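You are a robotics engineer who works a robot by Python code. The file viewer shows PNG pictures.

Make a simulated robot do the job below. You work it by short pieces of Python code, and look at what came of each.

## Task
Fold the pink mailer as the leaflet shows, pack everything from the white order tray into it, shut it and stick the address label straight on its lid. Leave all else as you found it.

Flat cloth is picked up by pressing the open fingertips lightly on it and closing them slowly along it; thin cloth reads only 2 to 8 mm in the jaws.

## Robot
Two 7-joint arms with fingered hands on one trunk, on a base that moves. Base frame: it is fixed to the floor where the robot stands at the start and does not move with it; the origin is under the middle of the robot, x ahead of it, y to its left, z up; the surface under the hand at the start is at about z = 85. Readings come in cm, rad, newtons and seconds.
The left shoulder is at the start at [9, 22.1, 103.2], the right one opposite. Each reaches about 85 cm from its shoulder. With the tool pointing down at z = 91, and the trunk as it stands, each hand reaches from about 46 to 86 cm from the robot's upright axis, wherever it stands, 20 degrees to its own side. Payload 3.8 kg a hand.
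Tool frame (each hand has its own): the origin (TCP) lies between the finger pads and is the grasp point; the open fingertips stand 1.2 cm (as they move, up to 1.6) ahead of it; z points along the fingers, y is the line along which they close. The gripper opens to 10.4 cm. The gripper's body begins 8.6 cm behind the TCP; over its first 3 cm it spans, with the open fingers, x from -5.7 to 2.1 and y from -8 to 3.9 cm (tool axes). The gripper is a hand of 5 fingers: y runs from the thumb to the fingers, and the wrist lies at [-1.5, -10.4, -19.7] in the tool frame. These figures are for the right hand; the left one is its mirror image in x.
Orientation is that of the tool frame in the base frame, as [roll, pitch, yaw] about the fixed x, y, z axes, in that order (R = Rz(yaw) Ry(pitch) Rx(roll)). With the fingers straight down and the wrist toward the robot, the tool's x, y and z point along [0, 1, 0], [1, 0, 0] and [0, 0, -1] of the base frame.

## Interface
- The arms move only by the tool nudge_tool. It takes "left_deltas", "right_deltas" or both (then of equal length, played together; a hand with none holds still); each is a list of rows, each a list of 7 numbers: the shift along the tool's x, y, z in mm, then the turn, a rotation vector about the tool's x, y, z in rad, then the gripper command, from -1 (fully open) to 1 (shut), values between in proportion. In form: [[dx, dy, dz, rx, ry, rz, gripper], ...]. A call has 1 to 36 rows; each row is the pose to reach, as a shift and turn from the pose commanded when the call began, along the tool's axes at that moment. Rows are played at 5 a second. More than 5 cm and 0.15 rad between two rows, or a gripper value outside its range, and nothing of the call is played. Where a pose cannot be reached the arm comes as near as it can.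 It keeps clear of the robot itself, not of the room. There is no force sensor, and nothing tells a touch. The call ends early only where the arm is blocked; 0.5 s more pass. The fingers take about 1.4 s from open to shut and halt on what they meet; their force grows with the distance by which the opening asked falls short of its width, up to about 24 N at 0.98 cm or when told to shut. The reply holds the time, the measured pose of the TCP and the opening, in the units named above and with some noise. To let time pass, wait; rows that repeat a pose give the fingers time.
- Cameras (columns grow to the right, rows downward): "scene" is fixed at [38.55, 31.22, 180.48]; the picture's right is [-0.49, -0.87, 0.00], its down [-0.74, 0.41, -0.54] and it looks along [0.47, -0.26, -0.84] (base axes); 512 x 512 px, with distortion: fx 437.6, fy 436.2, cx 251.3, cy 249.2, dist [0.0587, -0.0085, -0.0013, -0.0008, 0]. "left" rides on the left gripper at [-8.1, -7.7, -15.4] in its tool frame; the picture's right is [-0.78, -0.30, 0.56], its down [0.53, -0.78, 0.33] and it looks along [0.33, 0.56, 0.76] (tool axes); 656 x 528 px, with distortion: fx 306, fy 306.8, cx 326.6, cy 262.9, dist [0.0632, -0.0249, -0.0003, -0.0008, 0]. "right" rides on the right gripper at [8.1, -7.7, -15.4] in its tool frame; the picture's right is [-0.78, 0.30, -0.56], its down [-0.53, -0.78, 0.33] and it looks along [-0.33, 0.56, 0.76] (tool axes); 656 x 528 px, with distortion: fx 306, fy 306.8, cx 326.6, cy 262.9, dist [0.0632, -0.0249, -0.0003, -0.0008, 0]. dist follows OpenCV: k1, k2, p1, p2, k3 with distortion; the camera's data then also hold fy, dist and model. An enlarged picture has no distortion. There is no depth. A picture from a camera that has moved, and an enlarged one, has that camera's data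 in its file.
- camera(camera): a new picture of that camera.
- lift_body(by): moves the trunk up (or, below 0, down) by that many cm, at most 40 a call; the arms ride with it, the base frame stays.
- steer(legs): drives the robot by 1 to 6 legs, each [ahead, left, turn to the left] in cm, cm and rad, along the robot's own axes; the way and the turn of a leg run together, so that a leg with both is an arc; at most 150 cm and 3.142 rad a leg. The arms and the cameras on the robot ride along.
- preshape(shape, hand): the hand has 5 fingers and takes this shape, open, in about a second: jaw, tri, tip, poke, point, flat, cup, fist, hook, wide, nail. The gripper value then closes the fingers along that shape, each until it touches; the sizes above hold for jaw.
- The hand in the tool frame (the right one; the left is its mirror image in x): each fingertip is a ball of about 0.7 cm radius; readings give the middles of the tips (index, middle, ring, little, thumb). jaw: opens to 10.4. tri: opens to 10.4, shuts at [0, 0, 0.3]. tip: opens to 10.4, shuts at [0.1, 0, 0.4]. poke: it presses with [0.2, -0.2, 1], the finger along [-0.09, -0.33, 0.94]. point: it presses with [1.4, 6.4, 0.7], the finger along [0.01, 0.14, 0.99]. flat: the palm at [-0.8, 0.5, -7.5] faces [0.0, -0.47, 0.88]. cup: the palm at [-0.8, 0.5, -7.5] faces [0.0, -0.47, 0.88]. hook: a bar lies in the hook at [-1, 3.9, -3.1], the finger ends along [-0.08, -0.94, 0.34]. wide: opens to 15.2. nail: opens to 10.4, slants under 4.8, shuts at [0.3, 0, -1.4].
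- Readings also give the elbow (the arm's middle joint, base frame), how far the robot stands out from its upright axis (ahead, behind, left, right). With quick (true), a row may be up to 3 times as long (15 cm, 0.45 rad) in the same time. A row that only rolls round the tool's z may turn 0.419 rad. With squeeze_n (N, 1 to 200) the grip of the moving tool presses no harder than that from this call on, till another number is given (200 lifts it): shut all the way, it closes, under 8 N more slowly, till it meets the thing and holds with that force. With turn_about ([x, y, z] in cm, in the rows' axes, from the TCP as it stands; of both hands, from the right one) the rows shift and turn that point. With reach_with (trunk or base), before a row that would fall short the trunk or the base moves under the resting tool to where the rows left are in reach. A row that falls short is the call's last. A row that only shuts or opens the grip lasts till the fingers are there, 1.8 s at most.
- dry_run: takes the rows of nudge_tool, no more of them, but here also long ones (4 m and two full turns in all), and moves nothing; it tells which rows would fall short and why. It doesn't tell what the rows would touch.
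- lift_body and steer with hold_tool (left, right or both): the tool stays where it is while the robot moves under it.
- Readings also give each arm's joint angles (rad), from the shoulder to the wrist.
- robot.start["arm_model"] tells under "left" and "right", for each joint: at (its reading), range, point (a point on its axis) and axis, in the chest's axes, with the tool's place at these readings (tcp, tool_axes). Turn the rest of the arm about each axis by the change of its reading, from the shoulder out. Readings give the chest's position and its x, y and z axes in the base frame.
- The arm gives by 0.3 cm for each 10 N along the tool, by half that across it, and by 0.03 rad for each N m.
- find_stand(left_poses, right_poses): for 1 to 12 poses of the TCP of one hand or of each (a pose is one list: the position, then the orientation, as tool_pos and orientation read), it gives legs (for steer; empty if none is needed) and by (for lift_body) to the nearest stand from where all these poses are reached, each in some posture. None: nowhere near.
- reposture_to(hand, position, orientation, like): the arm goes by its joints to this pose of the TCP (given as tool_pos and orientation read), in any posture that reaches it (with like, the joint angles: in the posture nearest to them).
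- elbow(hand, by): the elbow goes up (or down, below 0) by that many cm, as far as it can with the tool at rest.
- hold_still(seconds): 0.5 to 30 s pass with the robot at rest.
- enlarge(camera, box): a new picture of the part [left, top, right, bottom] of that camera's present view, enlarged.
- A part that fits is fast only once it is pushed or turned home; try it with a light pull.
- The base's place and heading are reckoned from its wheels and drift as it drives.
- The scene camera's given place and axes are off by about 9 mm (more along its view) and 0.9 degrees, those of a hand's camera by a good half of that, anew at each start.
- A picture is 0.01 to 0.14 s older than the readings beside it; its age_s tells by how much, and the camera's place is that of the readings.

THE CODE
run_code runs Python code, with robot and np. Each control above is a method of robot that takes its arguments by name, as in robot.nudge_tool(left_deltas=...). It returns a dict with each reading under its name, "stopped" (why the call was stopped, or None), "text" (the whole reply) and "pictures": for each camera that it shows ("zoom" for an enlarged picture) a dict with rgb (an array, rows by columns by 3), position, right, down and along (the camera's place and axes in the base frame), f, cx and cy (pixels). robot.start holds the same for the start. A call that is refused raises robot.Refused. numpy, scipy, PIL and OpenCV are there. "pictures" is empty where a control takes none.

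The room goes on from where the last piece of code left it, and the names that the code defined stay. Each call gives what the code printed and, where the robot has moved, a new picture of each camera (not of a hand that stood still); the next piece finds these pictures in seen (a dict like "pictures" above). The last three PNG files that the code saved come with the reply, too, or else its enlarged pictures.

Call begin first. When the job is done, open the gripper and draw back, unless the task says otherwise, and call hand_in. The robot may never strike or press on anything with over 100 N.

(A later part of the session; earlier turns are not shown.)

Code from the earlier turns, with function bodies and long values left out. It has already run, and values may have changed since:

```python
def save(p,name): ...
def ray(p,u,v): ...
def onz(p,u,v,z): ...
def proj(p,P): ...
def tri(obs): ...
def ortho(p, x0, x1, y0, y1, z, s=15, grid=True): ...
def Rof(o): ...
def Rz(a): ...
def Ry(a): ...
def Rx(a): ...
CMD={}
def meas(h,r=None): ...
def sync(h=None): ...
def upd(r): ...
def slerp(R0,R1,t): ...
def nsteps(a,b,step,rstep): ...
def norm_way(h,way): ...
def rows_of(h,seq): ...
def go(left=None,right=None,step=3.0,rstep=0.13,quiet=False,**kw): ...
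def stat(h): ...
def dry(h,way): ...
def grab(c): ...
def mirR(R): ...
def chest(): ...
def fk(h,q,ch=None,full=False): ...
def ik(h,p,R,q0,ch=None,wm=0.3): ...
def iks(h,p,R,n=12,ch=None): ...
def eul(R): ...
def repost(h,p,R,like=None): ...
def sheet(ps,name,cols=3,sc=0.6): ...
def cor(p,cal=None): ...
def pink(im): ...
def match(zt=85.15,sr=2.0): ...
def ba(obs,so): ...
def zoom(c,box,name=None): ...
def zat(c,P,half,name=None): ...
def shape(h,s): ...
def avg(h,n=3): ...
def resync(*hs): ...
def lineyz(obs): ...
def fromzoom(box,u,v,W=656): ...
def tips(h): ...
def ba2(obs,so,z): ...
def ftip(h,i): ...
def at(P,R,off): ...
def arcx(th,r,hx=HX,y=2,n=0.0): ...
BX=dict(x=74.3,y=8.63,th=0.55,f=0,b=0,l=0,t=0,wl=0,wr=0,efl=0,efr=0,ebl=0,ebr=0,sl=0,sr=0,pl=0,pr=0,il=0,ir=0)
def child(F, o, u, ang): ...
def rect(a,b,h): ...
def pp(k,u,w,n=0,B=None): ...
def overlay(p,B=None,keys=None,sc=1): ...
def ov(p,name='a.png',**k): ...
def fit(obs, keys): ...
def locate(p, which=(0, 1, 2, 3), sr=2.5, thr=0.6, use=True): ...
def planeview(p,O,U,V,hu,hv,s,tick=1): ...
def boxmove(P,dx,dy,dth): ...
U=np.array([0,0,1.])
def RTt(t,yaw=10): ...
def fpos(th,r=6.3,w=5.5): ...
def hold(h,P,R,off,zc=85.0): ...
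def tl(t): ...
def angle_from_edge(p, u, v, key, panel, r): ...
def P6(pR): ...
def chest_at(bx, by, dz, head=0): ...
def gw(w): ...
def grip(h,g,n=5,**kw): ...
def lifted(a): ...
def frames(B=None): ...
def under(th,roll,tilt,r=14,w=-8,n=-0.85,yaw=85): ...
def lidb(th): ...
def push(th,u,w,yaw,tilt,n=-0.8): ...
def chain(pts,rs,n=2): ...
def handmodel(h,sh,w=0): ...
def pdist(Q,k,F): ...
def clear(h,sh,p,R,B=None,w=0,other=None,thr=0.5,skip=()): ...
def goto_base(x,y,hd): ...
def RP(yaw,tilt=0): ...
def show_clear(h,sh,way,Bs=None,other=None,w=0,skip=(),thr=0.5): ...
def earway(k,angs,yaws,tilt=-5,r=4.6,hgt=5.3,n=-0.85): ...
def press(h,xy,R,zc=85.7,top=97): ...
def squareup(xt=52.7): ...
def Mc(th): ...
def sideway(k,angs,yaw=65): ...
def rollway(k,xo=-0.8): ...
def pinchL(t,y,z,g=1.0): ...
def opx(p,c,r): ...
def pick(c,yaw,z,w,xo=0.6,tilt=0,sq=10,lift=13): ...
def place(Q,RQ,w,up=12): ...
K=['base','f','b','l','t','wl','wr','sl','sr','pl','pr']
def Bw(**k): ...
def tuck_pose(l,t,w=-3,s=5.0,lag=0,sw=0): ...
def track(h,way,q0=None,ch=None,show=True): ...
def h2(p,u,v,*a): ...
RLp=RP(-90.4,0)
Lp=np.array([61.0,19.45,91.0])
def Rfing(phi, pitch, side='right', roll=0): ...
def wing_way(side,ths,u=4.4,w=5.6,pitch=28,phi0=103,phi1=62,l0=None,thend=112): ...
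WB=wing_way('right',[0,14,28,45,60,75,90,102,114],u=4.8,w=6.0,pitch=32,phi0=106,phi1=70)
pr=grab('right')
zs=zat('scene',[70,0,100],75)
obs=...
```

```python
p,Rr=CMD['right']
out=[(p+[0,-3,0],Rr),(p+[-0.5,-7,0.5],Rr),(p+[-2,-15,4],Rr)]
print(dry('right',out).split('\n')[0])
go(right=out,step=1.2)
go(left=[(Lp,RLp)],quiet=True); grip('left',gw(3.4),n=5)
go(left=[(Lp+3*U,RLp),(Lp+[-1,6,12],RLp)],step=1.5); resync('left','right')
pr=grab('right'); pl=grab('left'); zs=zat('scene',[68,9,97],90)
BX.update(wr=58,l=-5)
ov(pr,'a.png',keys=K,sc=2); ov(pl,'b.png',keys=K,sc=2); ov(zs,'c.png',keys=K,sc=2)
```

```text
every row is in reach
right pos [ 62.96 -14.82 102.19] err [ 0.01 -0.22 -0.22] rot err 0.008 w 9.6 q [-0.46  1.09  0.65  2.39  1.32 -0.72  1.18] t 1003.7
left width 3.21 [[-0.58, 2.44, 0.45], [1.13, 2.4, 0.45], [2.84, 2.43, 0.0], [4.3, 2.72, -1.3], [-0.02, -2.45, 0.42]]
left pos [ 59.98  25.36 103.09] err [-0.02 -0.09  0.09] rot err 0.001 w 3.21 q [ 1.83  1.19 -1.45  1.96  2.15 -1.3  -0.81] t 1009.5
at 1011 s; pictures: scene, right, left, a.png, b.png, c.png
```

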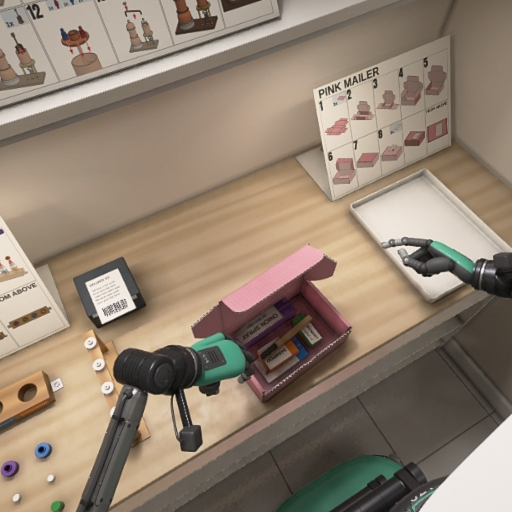

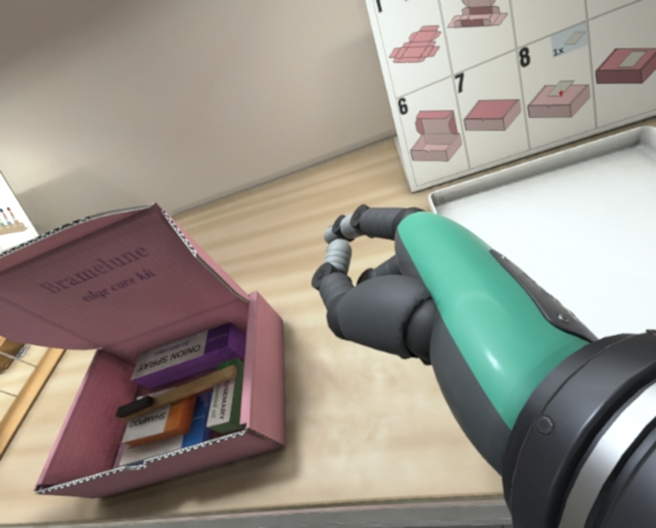

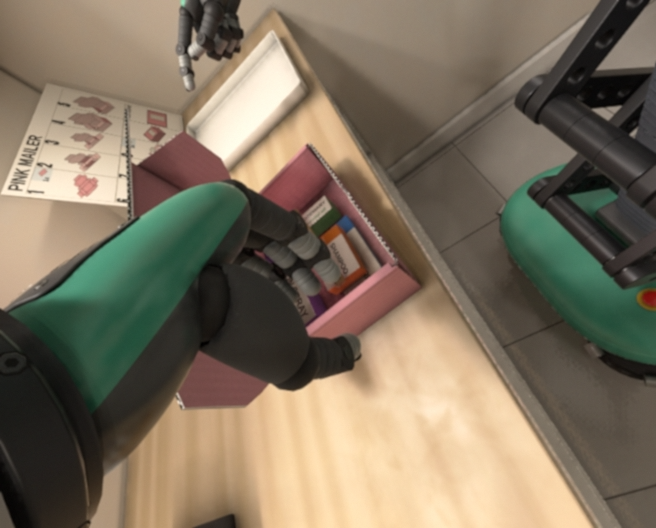

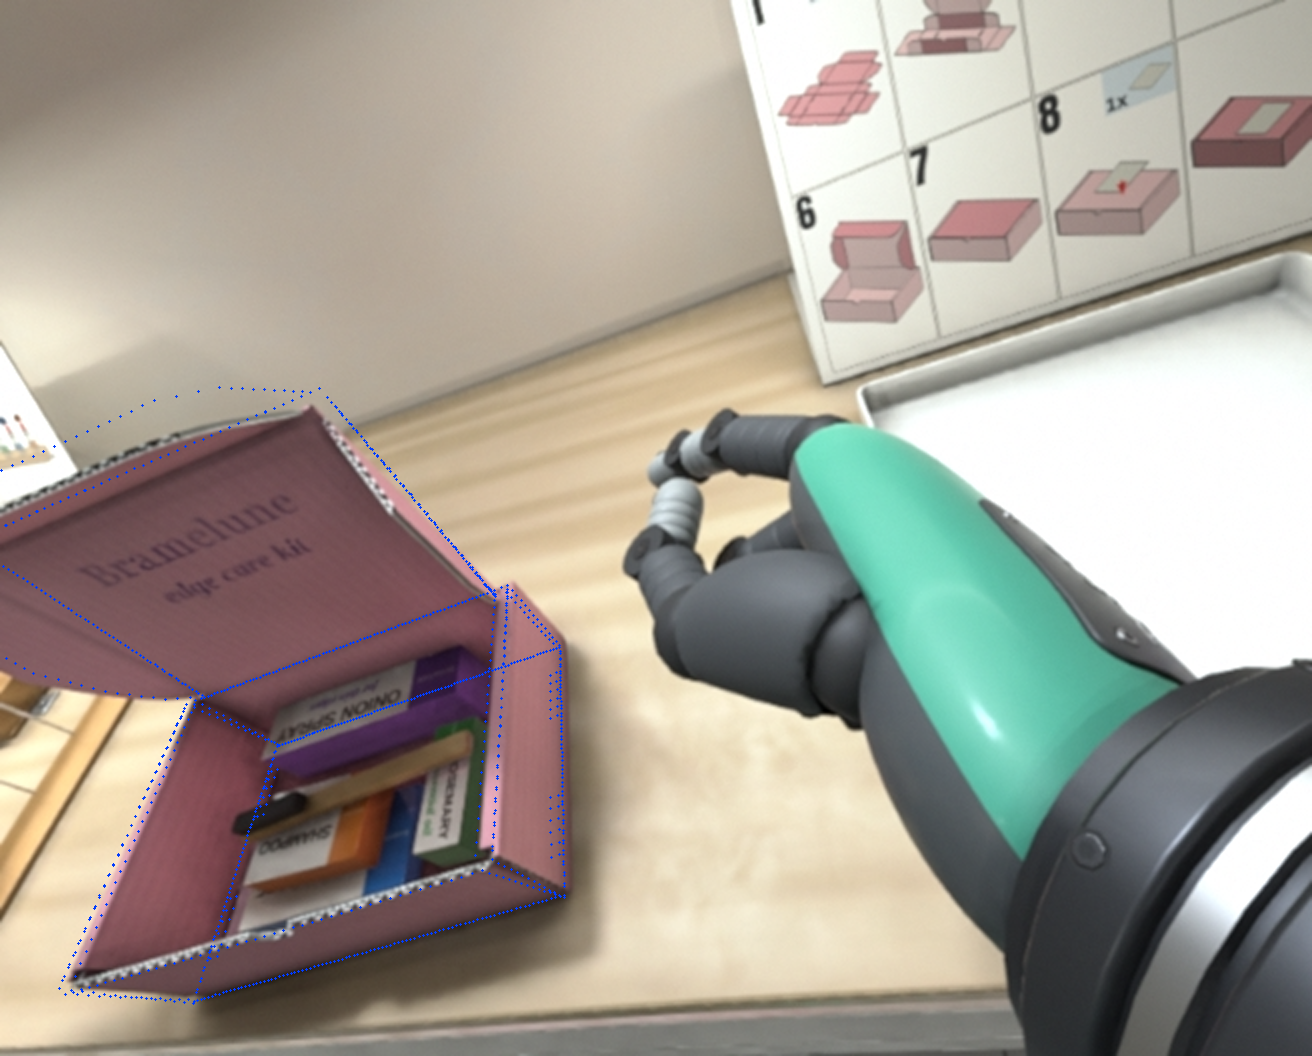

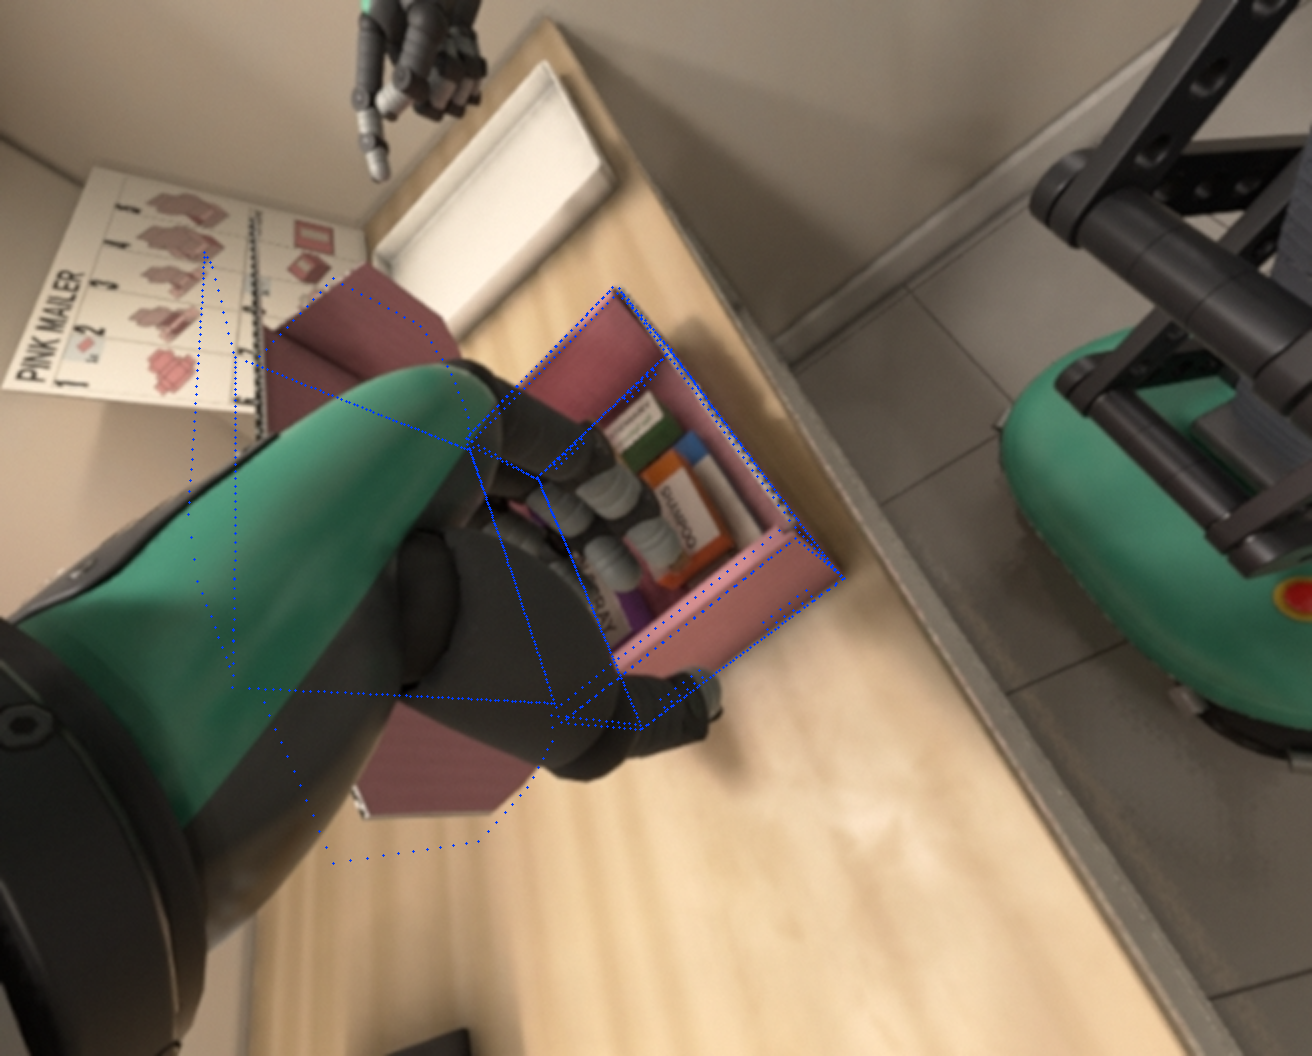

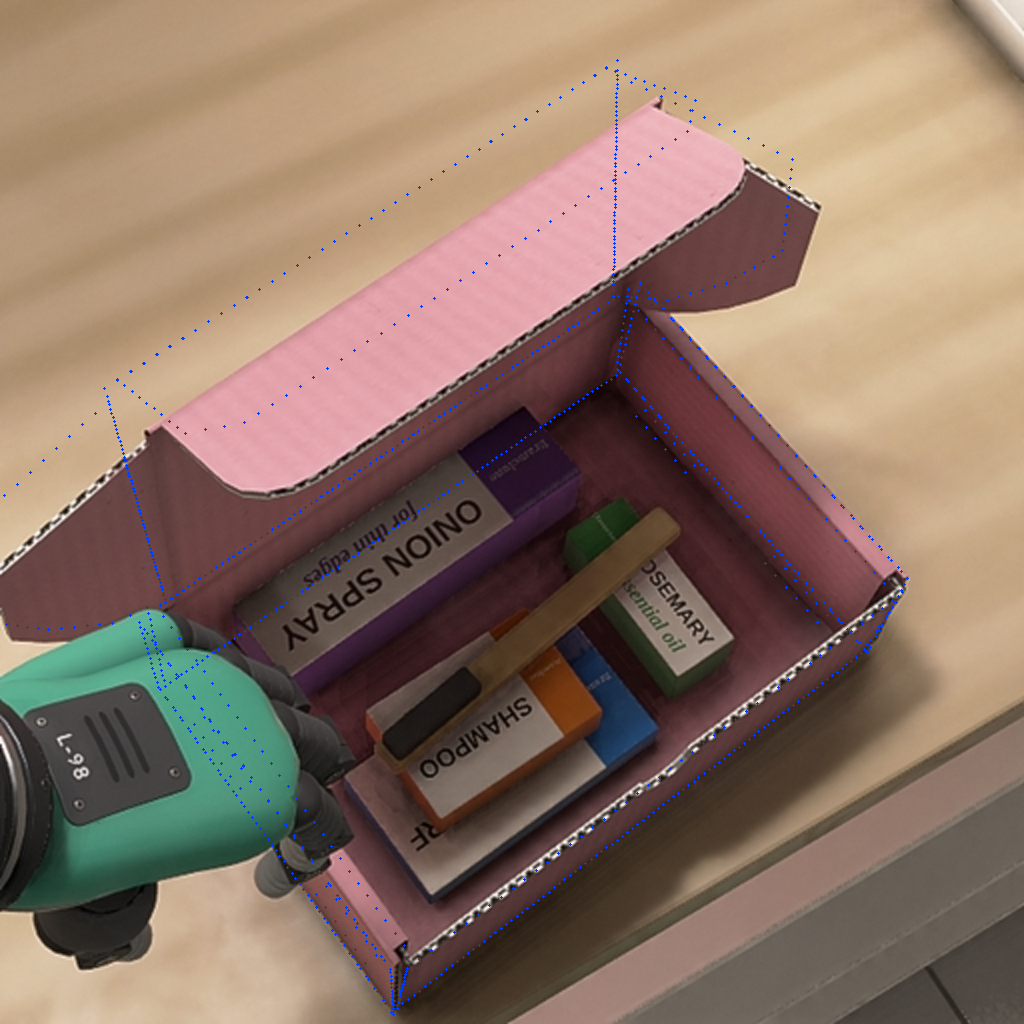

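```python
obs=[h2(pr,310,408,'l',15,-10.77),h2(pr,392,508,'wr',6.5,12),h2(pr,566,897,'base',-7.63,-11.77),h2(pr,72,985,'f',7.33,-11.53),h2(pr,493,858,'f',7.33,11.53),
h2(pl,367,264,'wr',6.5,12),h2(pl,443,320,'wr',6.5,6.4),h2(pl,365,817,'wl',6.5,-12),h2(pl,493,812,'wl',6.5,-6.4),h2(pl,843,575,'base',-7.63,11.77),h2(pl,618,290,'f',7.33,11.53)]
fit(obs,['x','y','th','l','wr','wl'])
RRp=RP(90+BX['th'],0); Rp=pp('base',-3.9,-11.5,5.9); print(Rp)
wr=[(np.array([60,-15,104.]),RP(75,20)),(Rp+[-1,-3,10],RRp),(Rp+3*U,RRp),(Rp,RRp)]
track('right',wr); show_clear('right','jaw',wr,w=3.0)
WB=wing_way('left',[0,14,28,45,60,75,90,102,112],u=4.8,w=6.0,pitch=34,phi0=106,phi1=72)
pS,RS=WB[0][0]
app=[(np.array([60,29,106.]),RP(-90,20)),(pS+[-3,6,8],RS),(pS+[0,6,2],RS),(pS+[1.2,3.5,0.5],RS),(pS+[0.8,0.3,0],RS)]
track('left',app+[x[0] for x in WB])
show_clear('left','point',app+[x[0] for x in WB],Bs=[BX]*5+[x[1] for x in WB],other=('right','jaw',Rp,RRp,1.2),thr=0.6)
```

```text
{'x': 66.54, 'y': 8.8, 'th': 7.25, 'l': 2.62, 'wr': 63.19, 'wl': 4.97} res [ 2.2 -1.3  1.4  3.7  1.9 -3.2  0.   1.5 -2.   3.8 -2.6  0.1 -1.6  0.6  0.9  1.1  1.4  1.3 -3.5  0.6 -1.1 -1.5]
[64.13 -3.1  91.  ]
   [-0.19  1.62  0.44  2.    2.49 -1.05 -1.07] e 0.00 m 0.38 [ 26. -43. 116.]
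   [-0.81  2.2   0.99  1.8   2.49 -1.11 -1.15] e 0.00 m 0.34 [ 40. -36. 124.]
   [-0.96  2.3   0.96  1.77  2.46 -0.94 -1.19] e 0.01 m 0.20 [ 43. -34. 123.]
   [-1.    2.32  0.92  1.77  2.46 -0.88 -1.24] e 0.01 m 0.15 [ 43. -34. 122.]
  3 ['palm-wr 0.4']
   [ 0.86  1.14 -0.35  1.87  2.2  -1.48 -0.91] e 0.00 m 0.53 [ 34.  57. 106.]
   [ 1.5   1.64 -1.35  1.98  2.46 -0.77  0.15] e 0.00 m 0.40 [ 24.  60. 115.]
   [ 0.24  1.09  0.06  1.85  1.93 -1.03  0.31] e 0.01 m 0.66 [ 28.  56. 101.]
   [ 0.32  0.9   0.03  1.85  1.73 -1.12  0.38] e 0.00 m 0.67 [29. 53. 97.]
   [ 0.32  0.89 -0.03  1.92  1.66 -1.06  0.45] e 0.00 m 0.60 [30. 53. 97.]
   [ 0.29  0.89 -0.01  1.95  1.66 -1.05  0.46] e 0.00 m 0.56 [29. 53. 97.]
   [ 0.11  0.91  0.1   2.11  1.58 -0.97  0.58] e 0.00 m 0.41 [26. 54. 97.]
   [-0.04  0.89  0.18  2.24  1.45 -0.91  0.7 ] e 0.00 m 0.28 [23. 54. 96.]
   [-0.13  0.86  0.2   2.35  1.26 -0.86  0.87] e 0.00 m 0.16 [21. 53. 96.]
   [-0.15  0.84  0.16  2.43  1.06 -0.85  1.07] e 0.01 m 0.08 [21. 53. 95.]
   [-0.12  0.84  0.07  2.5   0.84 -0.87  1.28] e 0.01 m 0.02 [21. 52. 95.]
   [ 0.    0.83 -0.07  2.51  0.64 -0.94  1.47] e 0.54 m 0.00 [23. 52. 94.]
   [ 0.11  0.76 -0.19  2.51  0.49 -1.04  1.56] e 0.71 m 0.00 [25. 50. 93.]
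   [ 0.17  0.66 -0.26  2.51  0.37 -1.14  1.59] e 0.40 m 0.00 [27. 48. 91.]
  2 ['ring-RACK 0.7', 'little-RACK -0.7', 'palm-RACK -0.3']
  3 ['little-RACK 1.0', 'palm-RACK -1.0']
  4 ['thumb-wl 0.4', 'palm-RACK 0.4', 'wrist-RACK 1.0']
  5 ['index-wl 0.1', 'palm-RACK 0.7', 'wrist-RACK 1.1']
  6 ['index-wl 0.2', 'palm-RACK 1.5']
  7 ['index-wl 0.2', 'thumb-wl 0.5']
  8 ['index-wl 0.2']
  9 ['index-wl 0.1']
  10 ['index-wl 0.1']
  11 ['index-wl 0.1']
  12 ['index-wl 0.1']
  13 ['index-wl 0.1']
left hand would fall short: row 12, 13, 14 (row 12: joint 4 at its end (1 is at the shoulder); short by 0.9 cm and 0.035 rad; the last pose is in reach with the trunk moved by 5.0 cm; with reach_with the robot looks for a place from which the rows are in reach)
at 1011 s; pictures: scene
```

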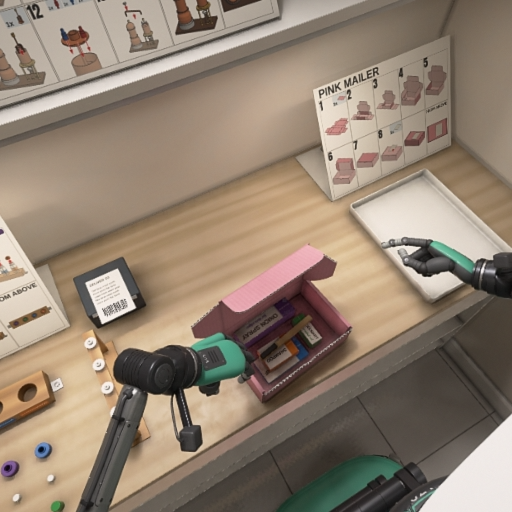

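```python
p,Rr=CMD['left']; go(left=[(p+[-3,4,3],Rr)],quiet=True)
goto_base(14,0.8,0); resync('left','right'); stat('left'); stat('right')
shape('right','jaw'); grip('right',gw(3.2),n=3)
repost('right',[58,-21,107],RP(90,0),like=[1.6,1.0,-1.4,1.9,1.9,-1.1,-0.8]); resync('right')
pr=grab('right'); pl=grab('left')
ov(pr,'a.png',keys=K,sc=2); ov(pl,'b.png',keys=K,sc=2)
```

```text
[13.48, 1.03, -0.007] None
left pos [ 52.84  21.81 105.98] err [-0.01 -0.01  0.01] rot err 0.000 w 3.21 q [ 1.86  1.33 -1.39  2.02  2.23 -1.41 -0.84] t 1015.2
right pos [ 58.82 -22.66 102.3 ] err [-0. -0.  0.] rot err 0.000 w 9.6 q [-0.46  1.09  0.66  2.39  1.33 -0.72  1.18] t 1015.2
right jaw 9.63 [[0.58, 5.82, 0.3], [-0.86, 5.17, 0.54], [-2.75, 4.79, 0.25], [-4.16, 4.97, -1.45], [0.16, -5.56, 0.29]] None
right width 3.21 [[0.58, 2.31, 0.35], [-1.09, 2.26, 0.38], [-2.72, 2.3, 0.06], [-4.37, 2.56, -1.22], [0.01, -2.44, 0.29]]
right pos [ 58.02 -21.05 106.91] err [ 0.02 -0.05 -0.09] rot err 0.002 w 3.21 q [ 1.64  1.15 -1.14  1.79  2.13 -1.52 -0.85] t 1023.5
at 1025 s; pictures: scene, right, left, a.png, b.png
```

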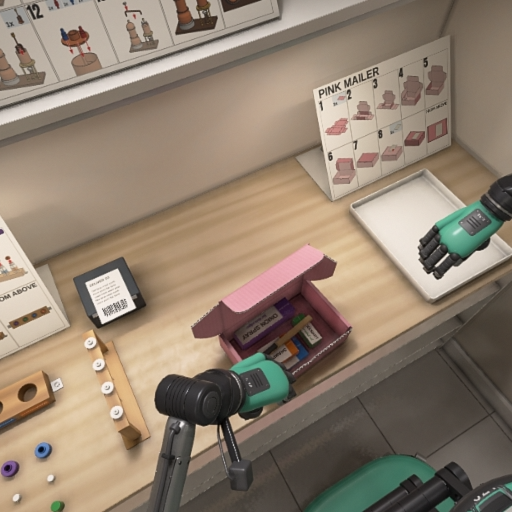

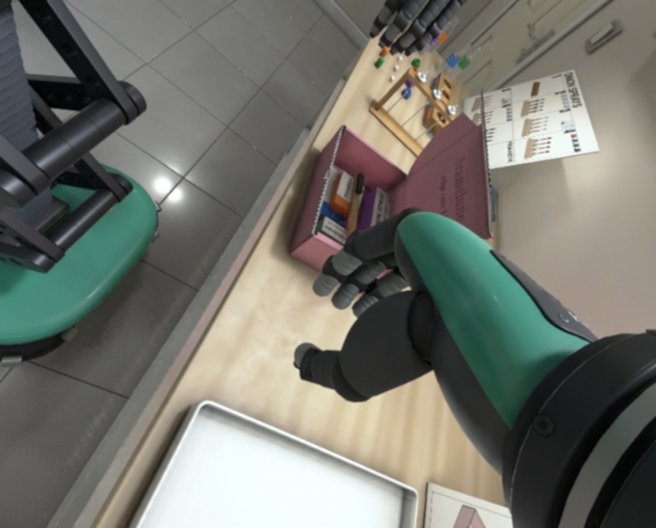

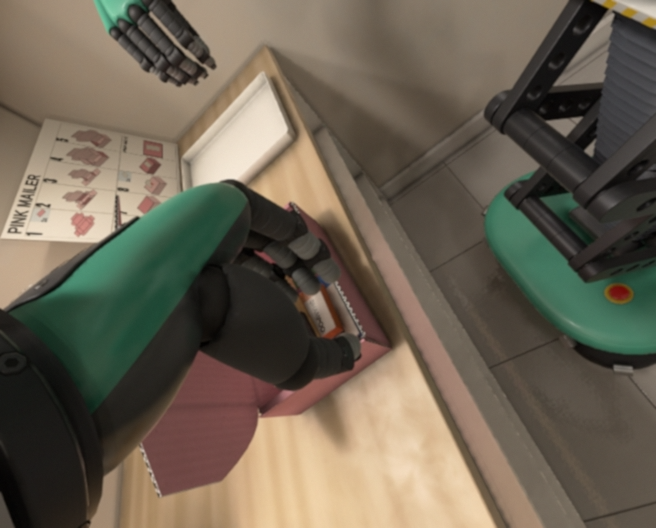

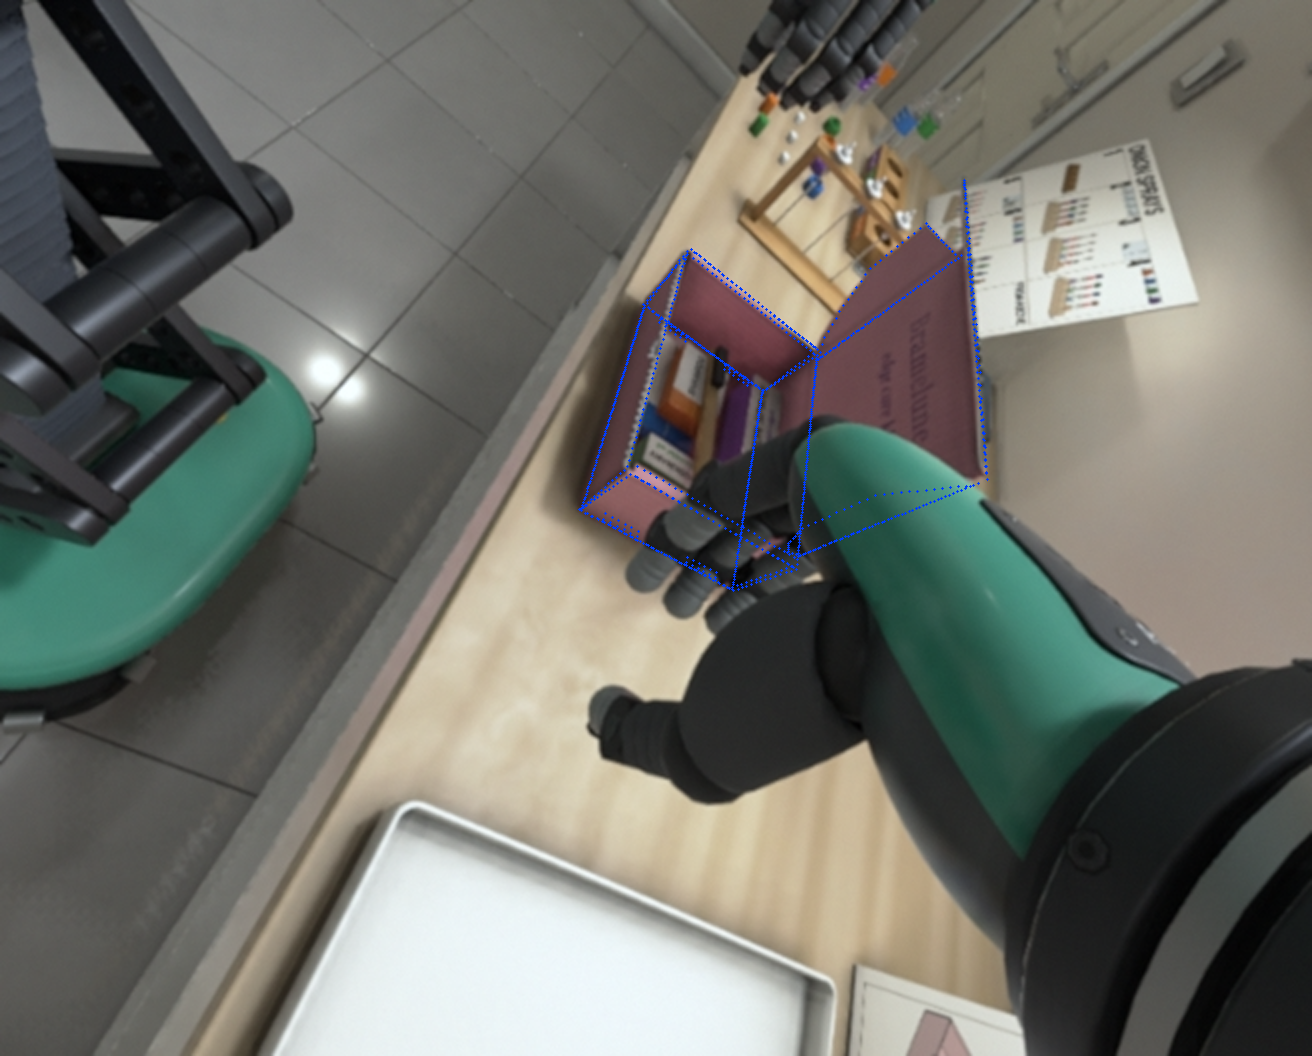

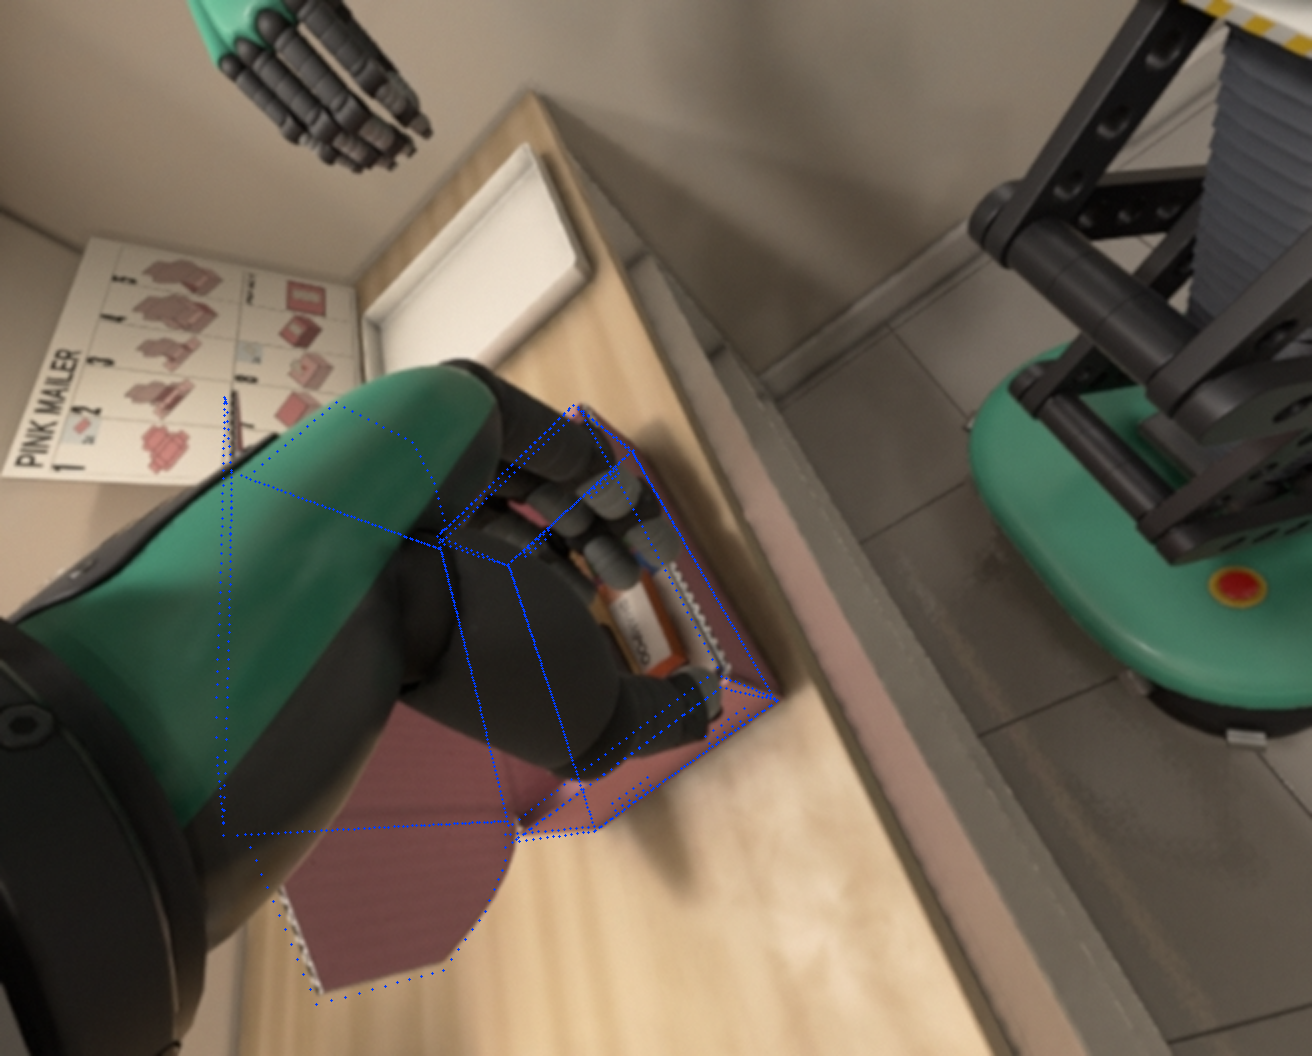

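```python
RRp=RP(90+BX['th'],0); Rp=pp('base',-5.1,-11.45,5.9)
BT=Bw(x=67,y=0.8,th=0); RR2=RP(90,0); Rp2=pp('base',-5.1,-11.45,5.9,BT); print(Rp,Rp2)
wr=[(Rp+[-3,-4,11],RRp),(Rp+[-0.5,0,4],RRp),(Rp+2.5*U,RRp),(Rp,RRp)]
show_clear('right','jaw',wr+[(Rp2,RR2)],Bs=[BX]*4+[BT],w=3.0,other=('left','jaw')+meas('left')+(3,),thr=0.8)
p,Rr=CMD['left']; go(left=[(np.array([52,27,107.]),Rr)],quiet=True)
go(right=wr[:2],step=2); resync('right'); go(right=wr[2:],step=1)
grip('right',1,n=7,squeeze_n=16)
go(right=[(Rp2,RR2)],step=0.8,rstep=0.03)
BX.update(BT)
pr=grab('right'); pl=grab('left')
ov(pr,'a.png',keys=K,sc=2); ov(pl,'b.png',keys=K,sc=2)
```

```text
[62.93 -3.2  91.  ] [ 61.9  -10.65  91.  ]
right pos [62.56 -3.13 95.09] err [0.13 0.07 0.09] rot err 0.003 w 3.21 q [ 1.56  0.68 -1.36  1.63  1.92 -1.23 -0.82] t 1029.7
right pos [62.81 -3.15 91.09] err [-0.12  0.05  0.09] rot err 0.003 w 3.21 q [ 1.49  0.67 -1.38  1.6   1.87 -1.18 -0.87] t 1032.7
right width 0.44 [[0.57, 0.68, 0.3], [-1.09, 0.66, 0.4], [-2.66, 0.85, -0.05], [-4.24, 0.58, -1.15], [0.01, -1.25, 0.28]]
right pos [ 61.82 -10.57  91.15] err [-0.08  0.08  0.15] rot err 0.005 w 0.38 q [ 1.46  0.91 -1.36  1.75  1.89 -1.15 -0.85] t 1038.4
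at 1038 s; pictures: scene, right, left, a.png, b.png
```

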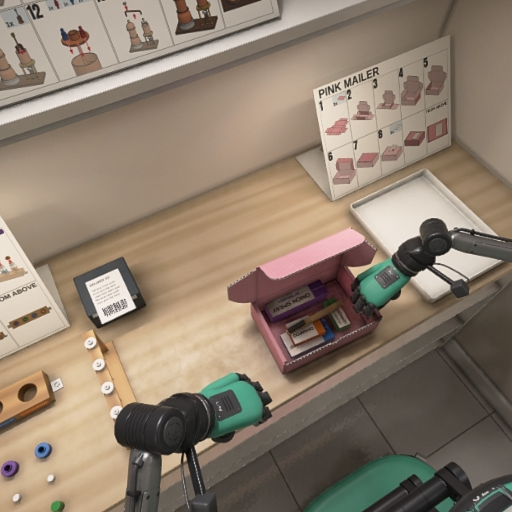

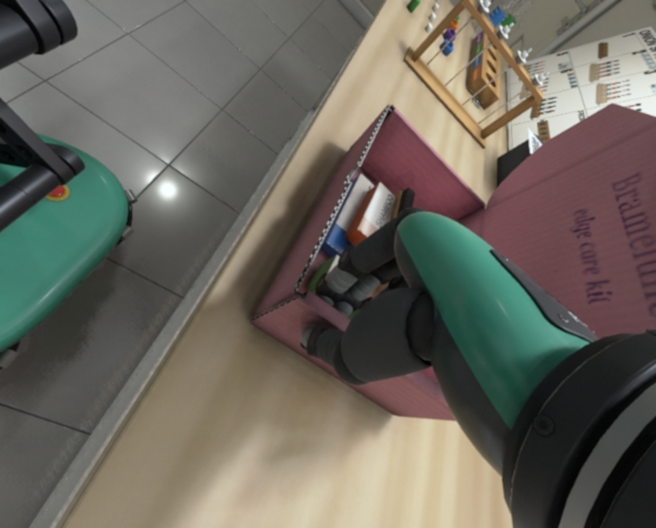

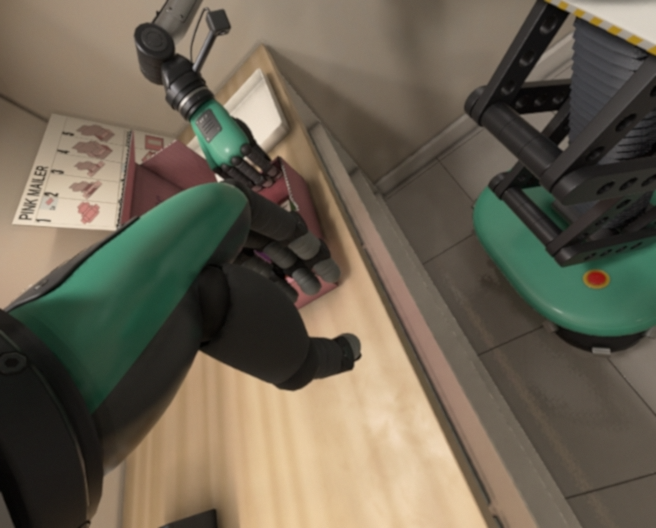

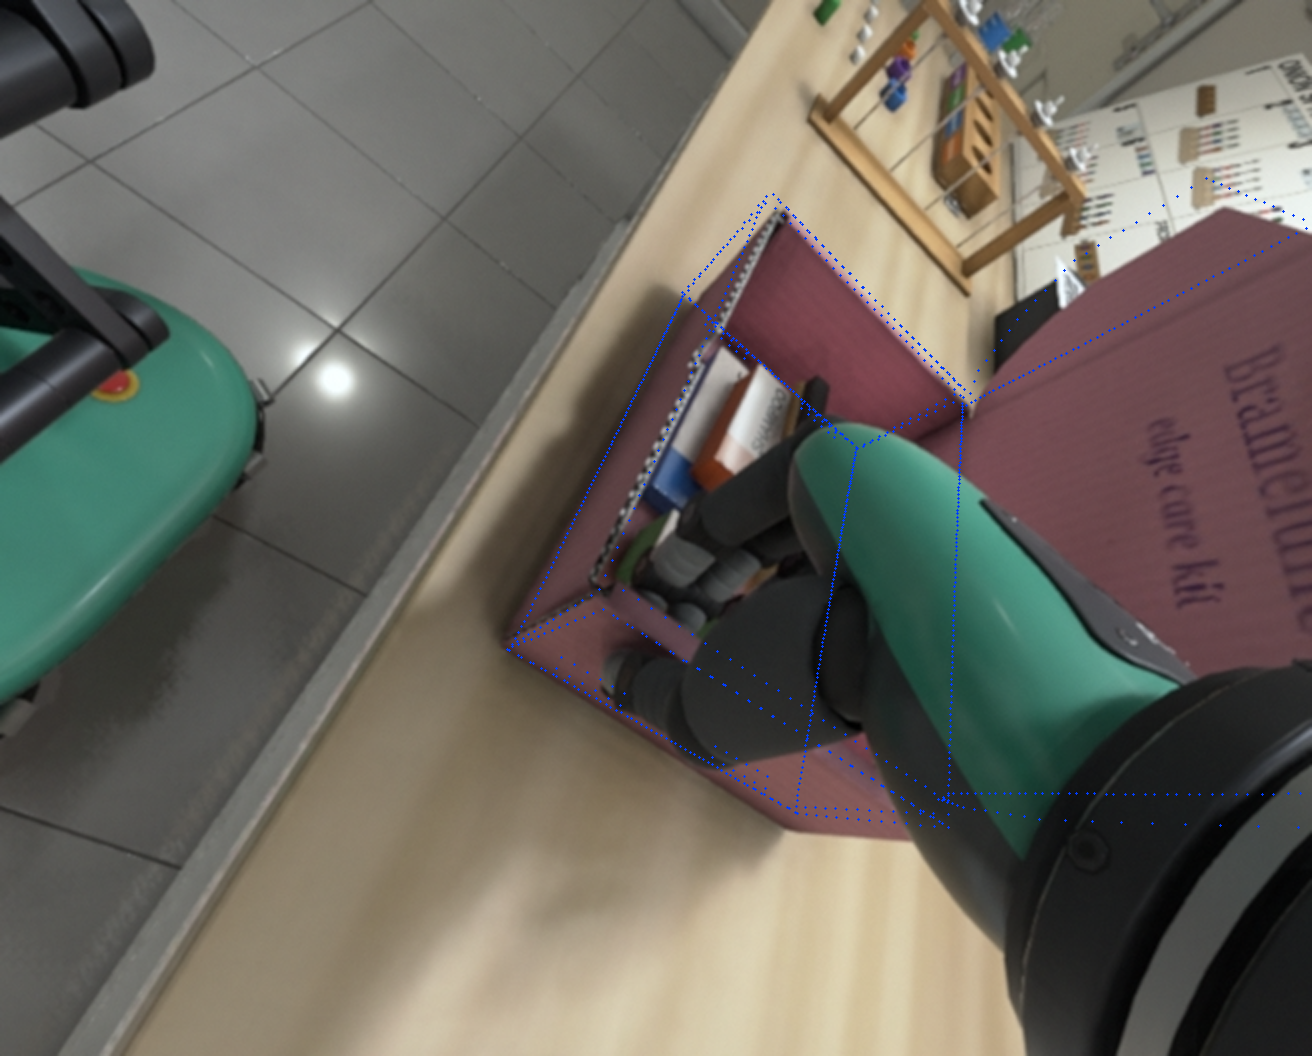

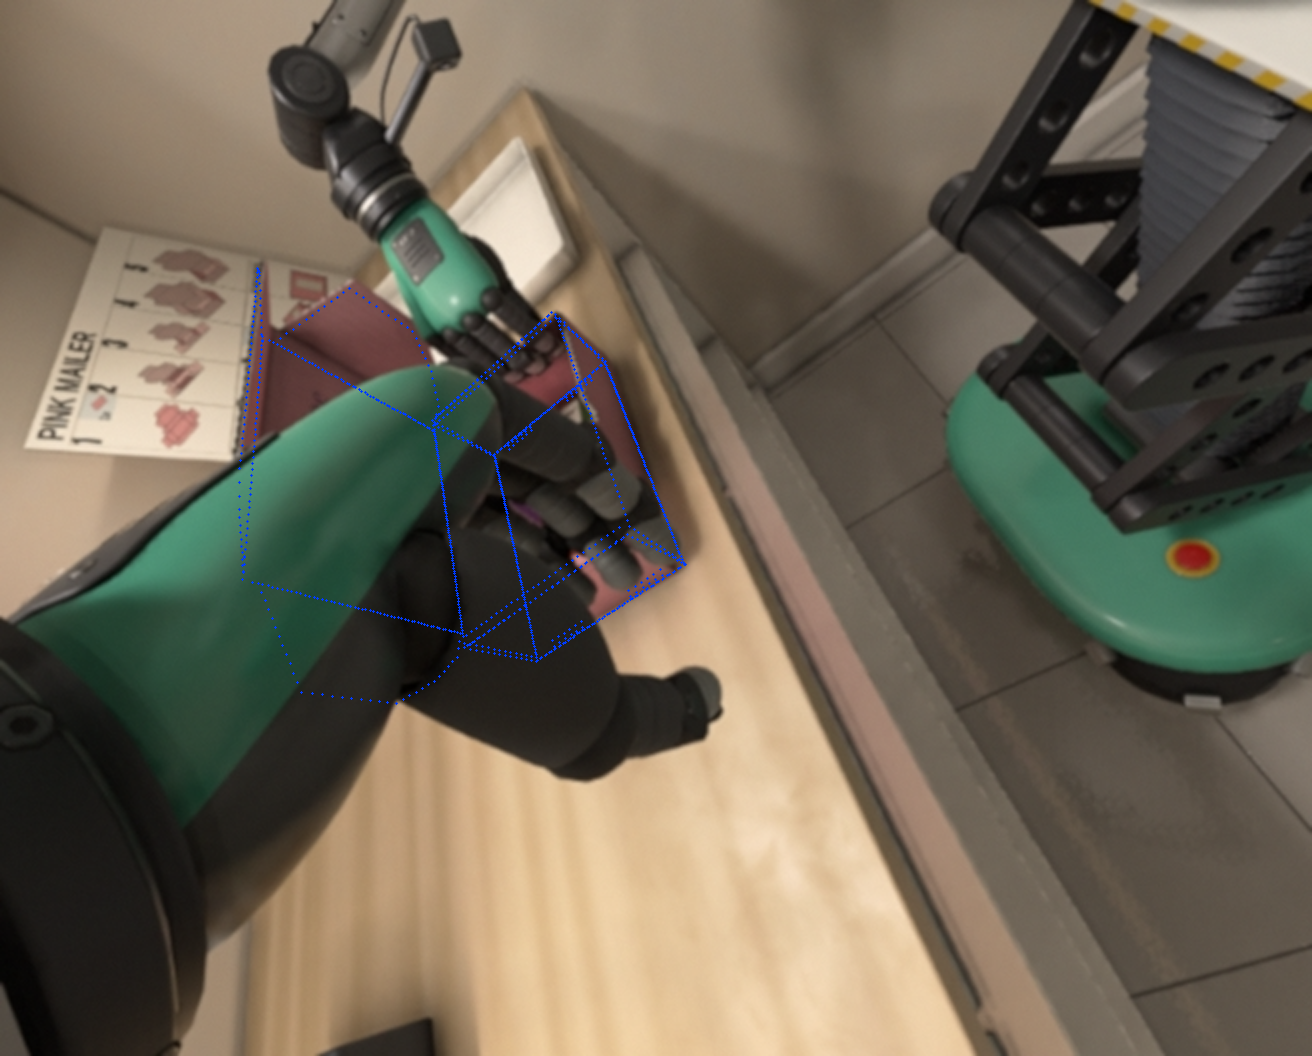

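```python
grip('right',1,n=3,squeeze_n=200); go(right=[(Rp2-0.7*U,RR2)],step=0.3)
pr=grab('right')
BX.update(x=67.3,y=0.4,th=-2)
WB=wing_way('left',[0,14,28,45,60,75,90,102,112],u=4.8,w=6.0,pitch=32,phi0=106,phi1=72)
pS,RS=WB[0][0]
app=[(np.array([58,25,105.]),RP(-90,25)),(pS+[-3,7,6],RS),(pS+[0,7,2],RS),(pS+[1.2,3.5,0.5],RS),(pS+[0.8,0.3,0],RS)]
track('left',app+[x[0] for x in WB])
show_clear('left','point',app+[x[0] for x in WB],Bs=[BX]*5+[x[1] for x in WB],other=('right','jaw',Rp2,RR2,1.2),thr=0.6)
ov(pr,'a.png',keys=K,sc=2)
```

```text
right width 0.29 [[0.55, 0.78, 0.39], [-1.14, 0.65, 0.35], [-2.82, 0.58, -0.05], [-4.25, 0.52, -1.25], [0.01, -1.01, 0.22]]
right pos [ 61.76 -10.59  90.87] err [-0.14  0.06  0.57] rot err 0.006 w 0.33 q [ 1.46  0.91 -1.36  1.74  1.89 -1.15 -0.86] t 1040.5
   [ 0.8   1.11 -0.29  1.71  2.25 -1.55 -1.05] e 0.00 m 0.46 [ 30.  49. 105.]
   [ 0.76  0.93 -0.24  1.5   1.94 -1.32  0.22] e 0.00 m 0.69 [ 32.  46. 102.]
   [ 0.82  0.82 -0.29  1.33  1.87 -1.33  0.11] e 0.00 m 0.67 [ 34.  44. 100.]
   [ 0.83  0.75 -0.33  1.33  1.81 -1.28  0.13] e 0.00 m 0.73 [35. 42. 99.]
   [ 0.8   0.72 -0.34  1.41  1.77 -1.23  0.19] e 0.00 m 0.78 [35. 41. 98.]
   [ 0.77  0.73 -0.32  1.46  1.76 -1.22  0.21] e 0.00 m 0.79 [34. 42. 98.]
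   [ 0.6   0.78 -0.23  1.65  1.71 -1.14  0.32] e 0.00 m 0.86 [31. 43. 97.]
   [ 0.45  0.81 -0.15  1.81  1.63 -1.05  0.43] e 0.00 m 0.70 [28. 44. 96.]
   [ 0.34  0.84 -0.12  1.95  1.53 -0.94  0.58] e 0.00 m 0.56 [26. 44. 96.]
   [ 0.29  0.91 -0.16  2.06  1.41 -0.82  0.76] e 0.00 m 0.46 [25. 45. 97.]
   [ 0.34  1.05 -0.3   2.14  1.25 -0.66  1.05] e 0.00 m 0.37 [ 25.  48. 100.]
   [ 0.34  0.95 -0.3   2.2   1.   -0.75  1.25] e 0.00 m 0.31 [25. 46. 98.]
   [ 0.36  0.83 -0.3   2.23  0.82 -0.86  1.35] e 0.00 m 0.28 [26. 44. 95.]
   [ 0.39  0.74 -0.33  2.23  0.69 -0.93  1.42] e 0.00 m 0.28 [27. 42. 94.]
  5 ['index-wl 0.1']
  6 ['index-wl 0.2']
  7 ['index-wl 0.2', 'thumb-wl 0.6']
  8 ['index-wl 0.2']
  9 ['index-wl 0.2']
  10 ['index-wl 0.1']
  11 ['index-wl 0.1']
  12 ['index-wl 0.1']
  13 ['index-wl 0.1']
at 1041 s; pictures: scene, a.png
```

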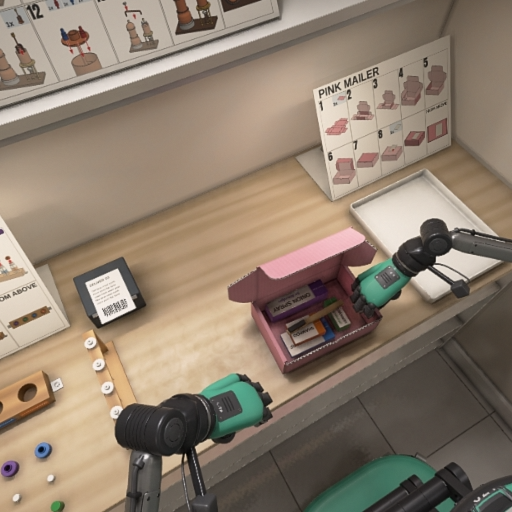

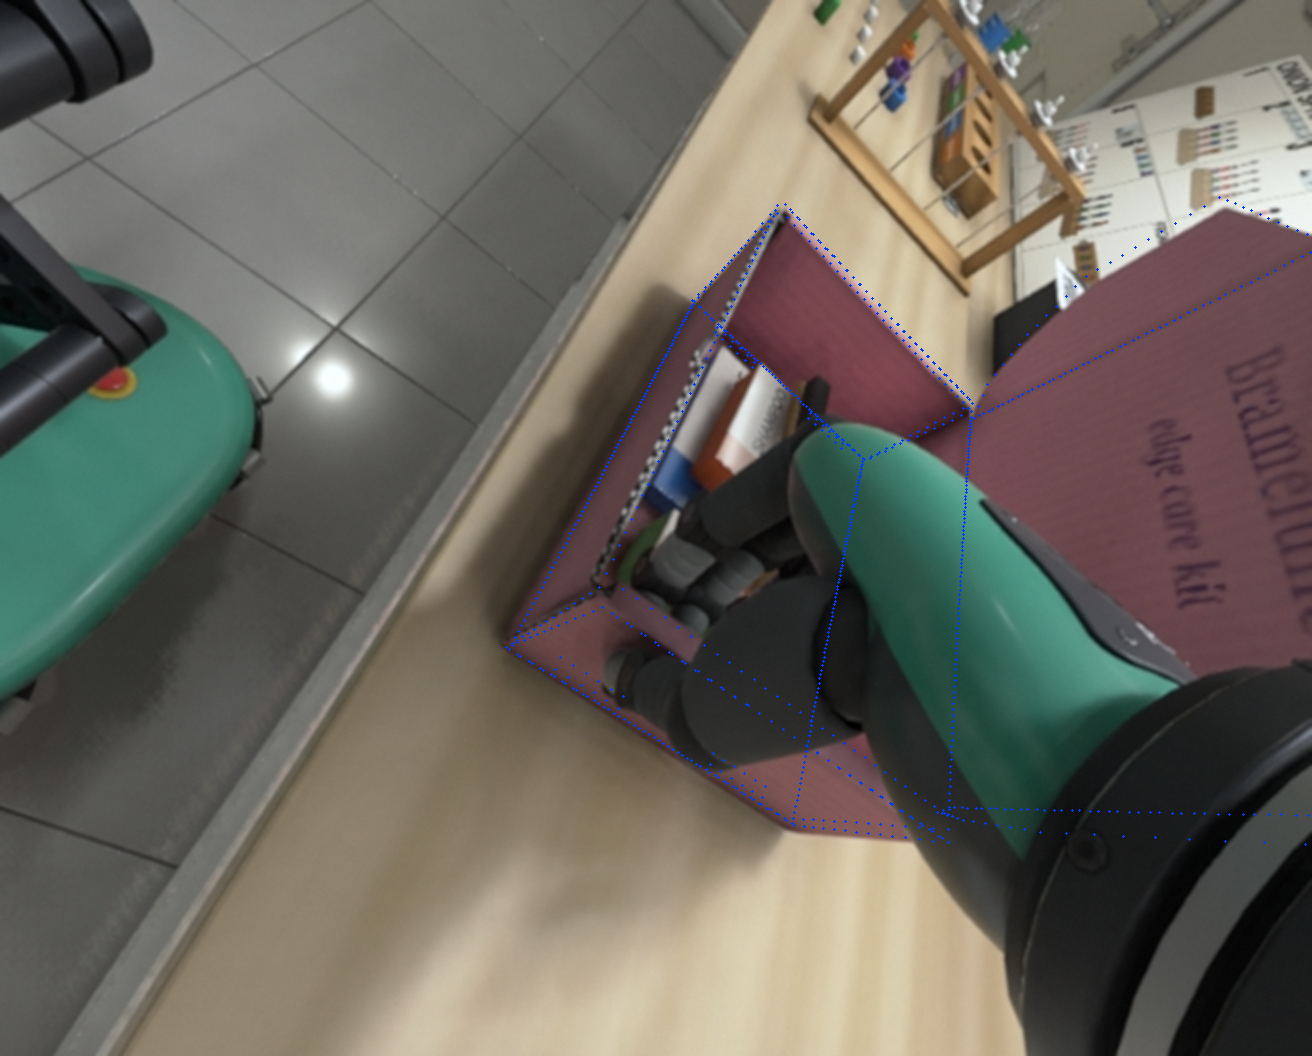

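```python
go(left=app[:2],step=2.5); shape('left','point'); go(left=app[2:4],step=2); resync('left'); go(left=app[4:],step=1)
pl=grab('left'); zs=zat('scene',[72,12,100],70)
sheet([overlay(p,keys=['l','t','wl','wr','f']) for p in (zs,pl)],'a.png',2,1.2)
```

```text
left pos [ 67.76  25.19 103.27] err [ 0.1  -0.12  0.12] rot err 0.006 w 3.21 q [ 1.6   1.26 -1.51  1.49  2.61 -0.98 -0.1 ] t 1045.0
left point 0.03 [[-1.38, 6.59, -0.14], [0.96, -0.65, -5.51], [2.49, -1.1, -5.74], [3.78, -0.98, -6.2], [-1.8, 3.33, -2.69]] None
left pos [71.95 21.68 97.43] err [ 0.09 -0.13 -0.22] rot err 0.007 w 0.03 q [ 1.43  1.06 -1.41  1.31  2.57 -0.92 -0.17] t 1048.3
left pos [71.28 18.41 97.31] err [-0.18 -0.2   0.16] rot err 0.006 w 0.03 q [ 1.42  1.06 -1.42  1.4   2.53 -0.84 -0.11] t 1051.1
at 1051 s; pictures: scene, left, a.png
```

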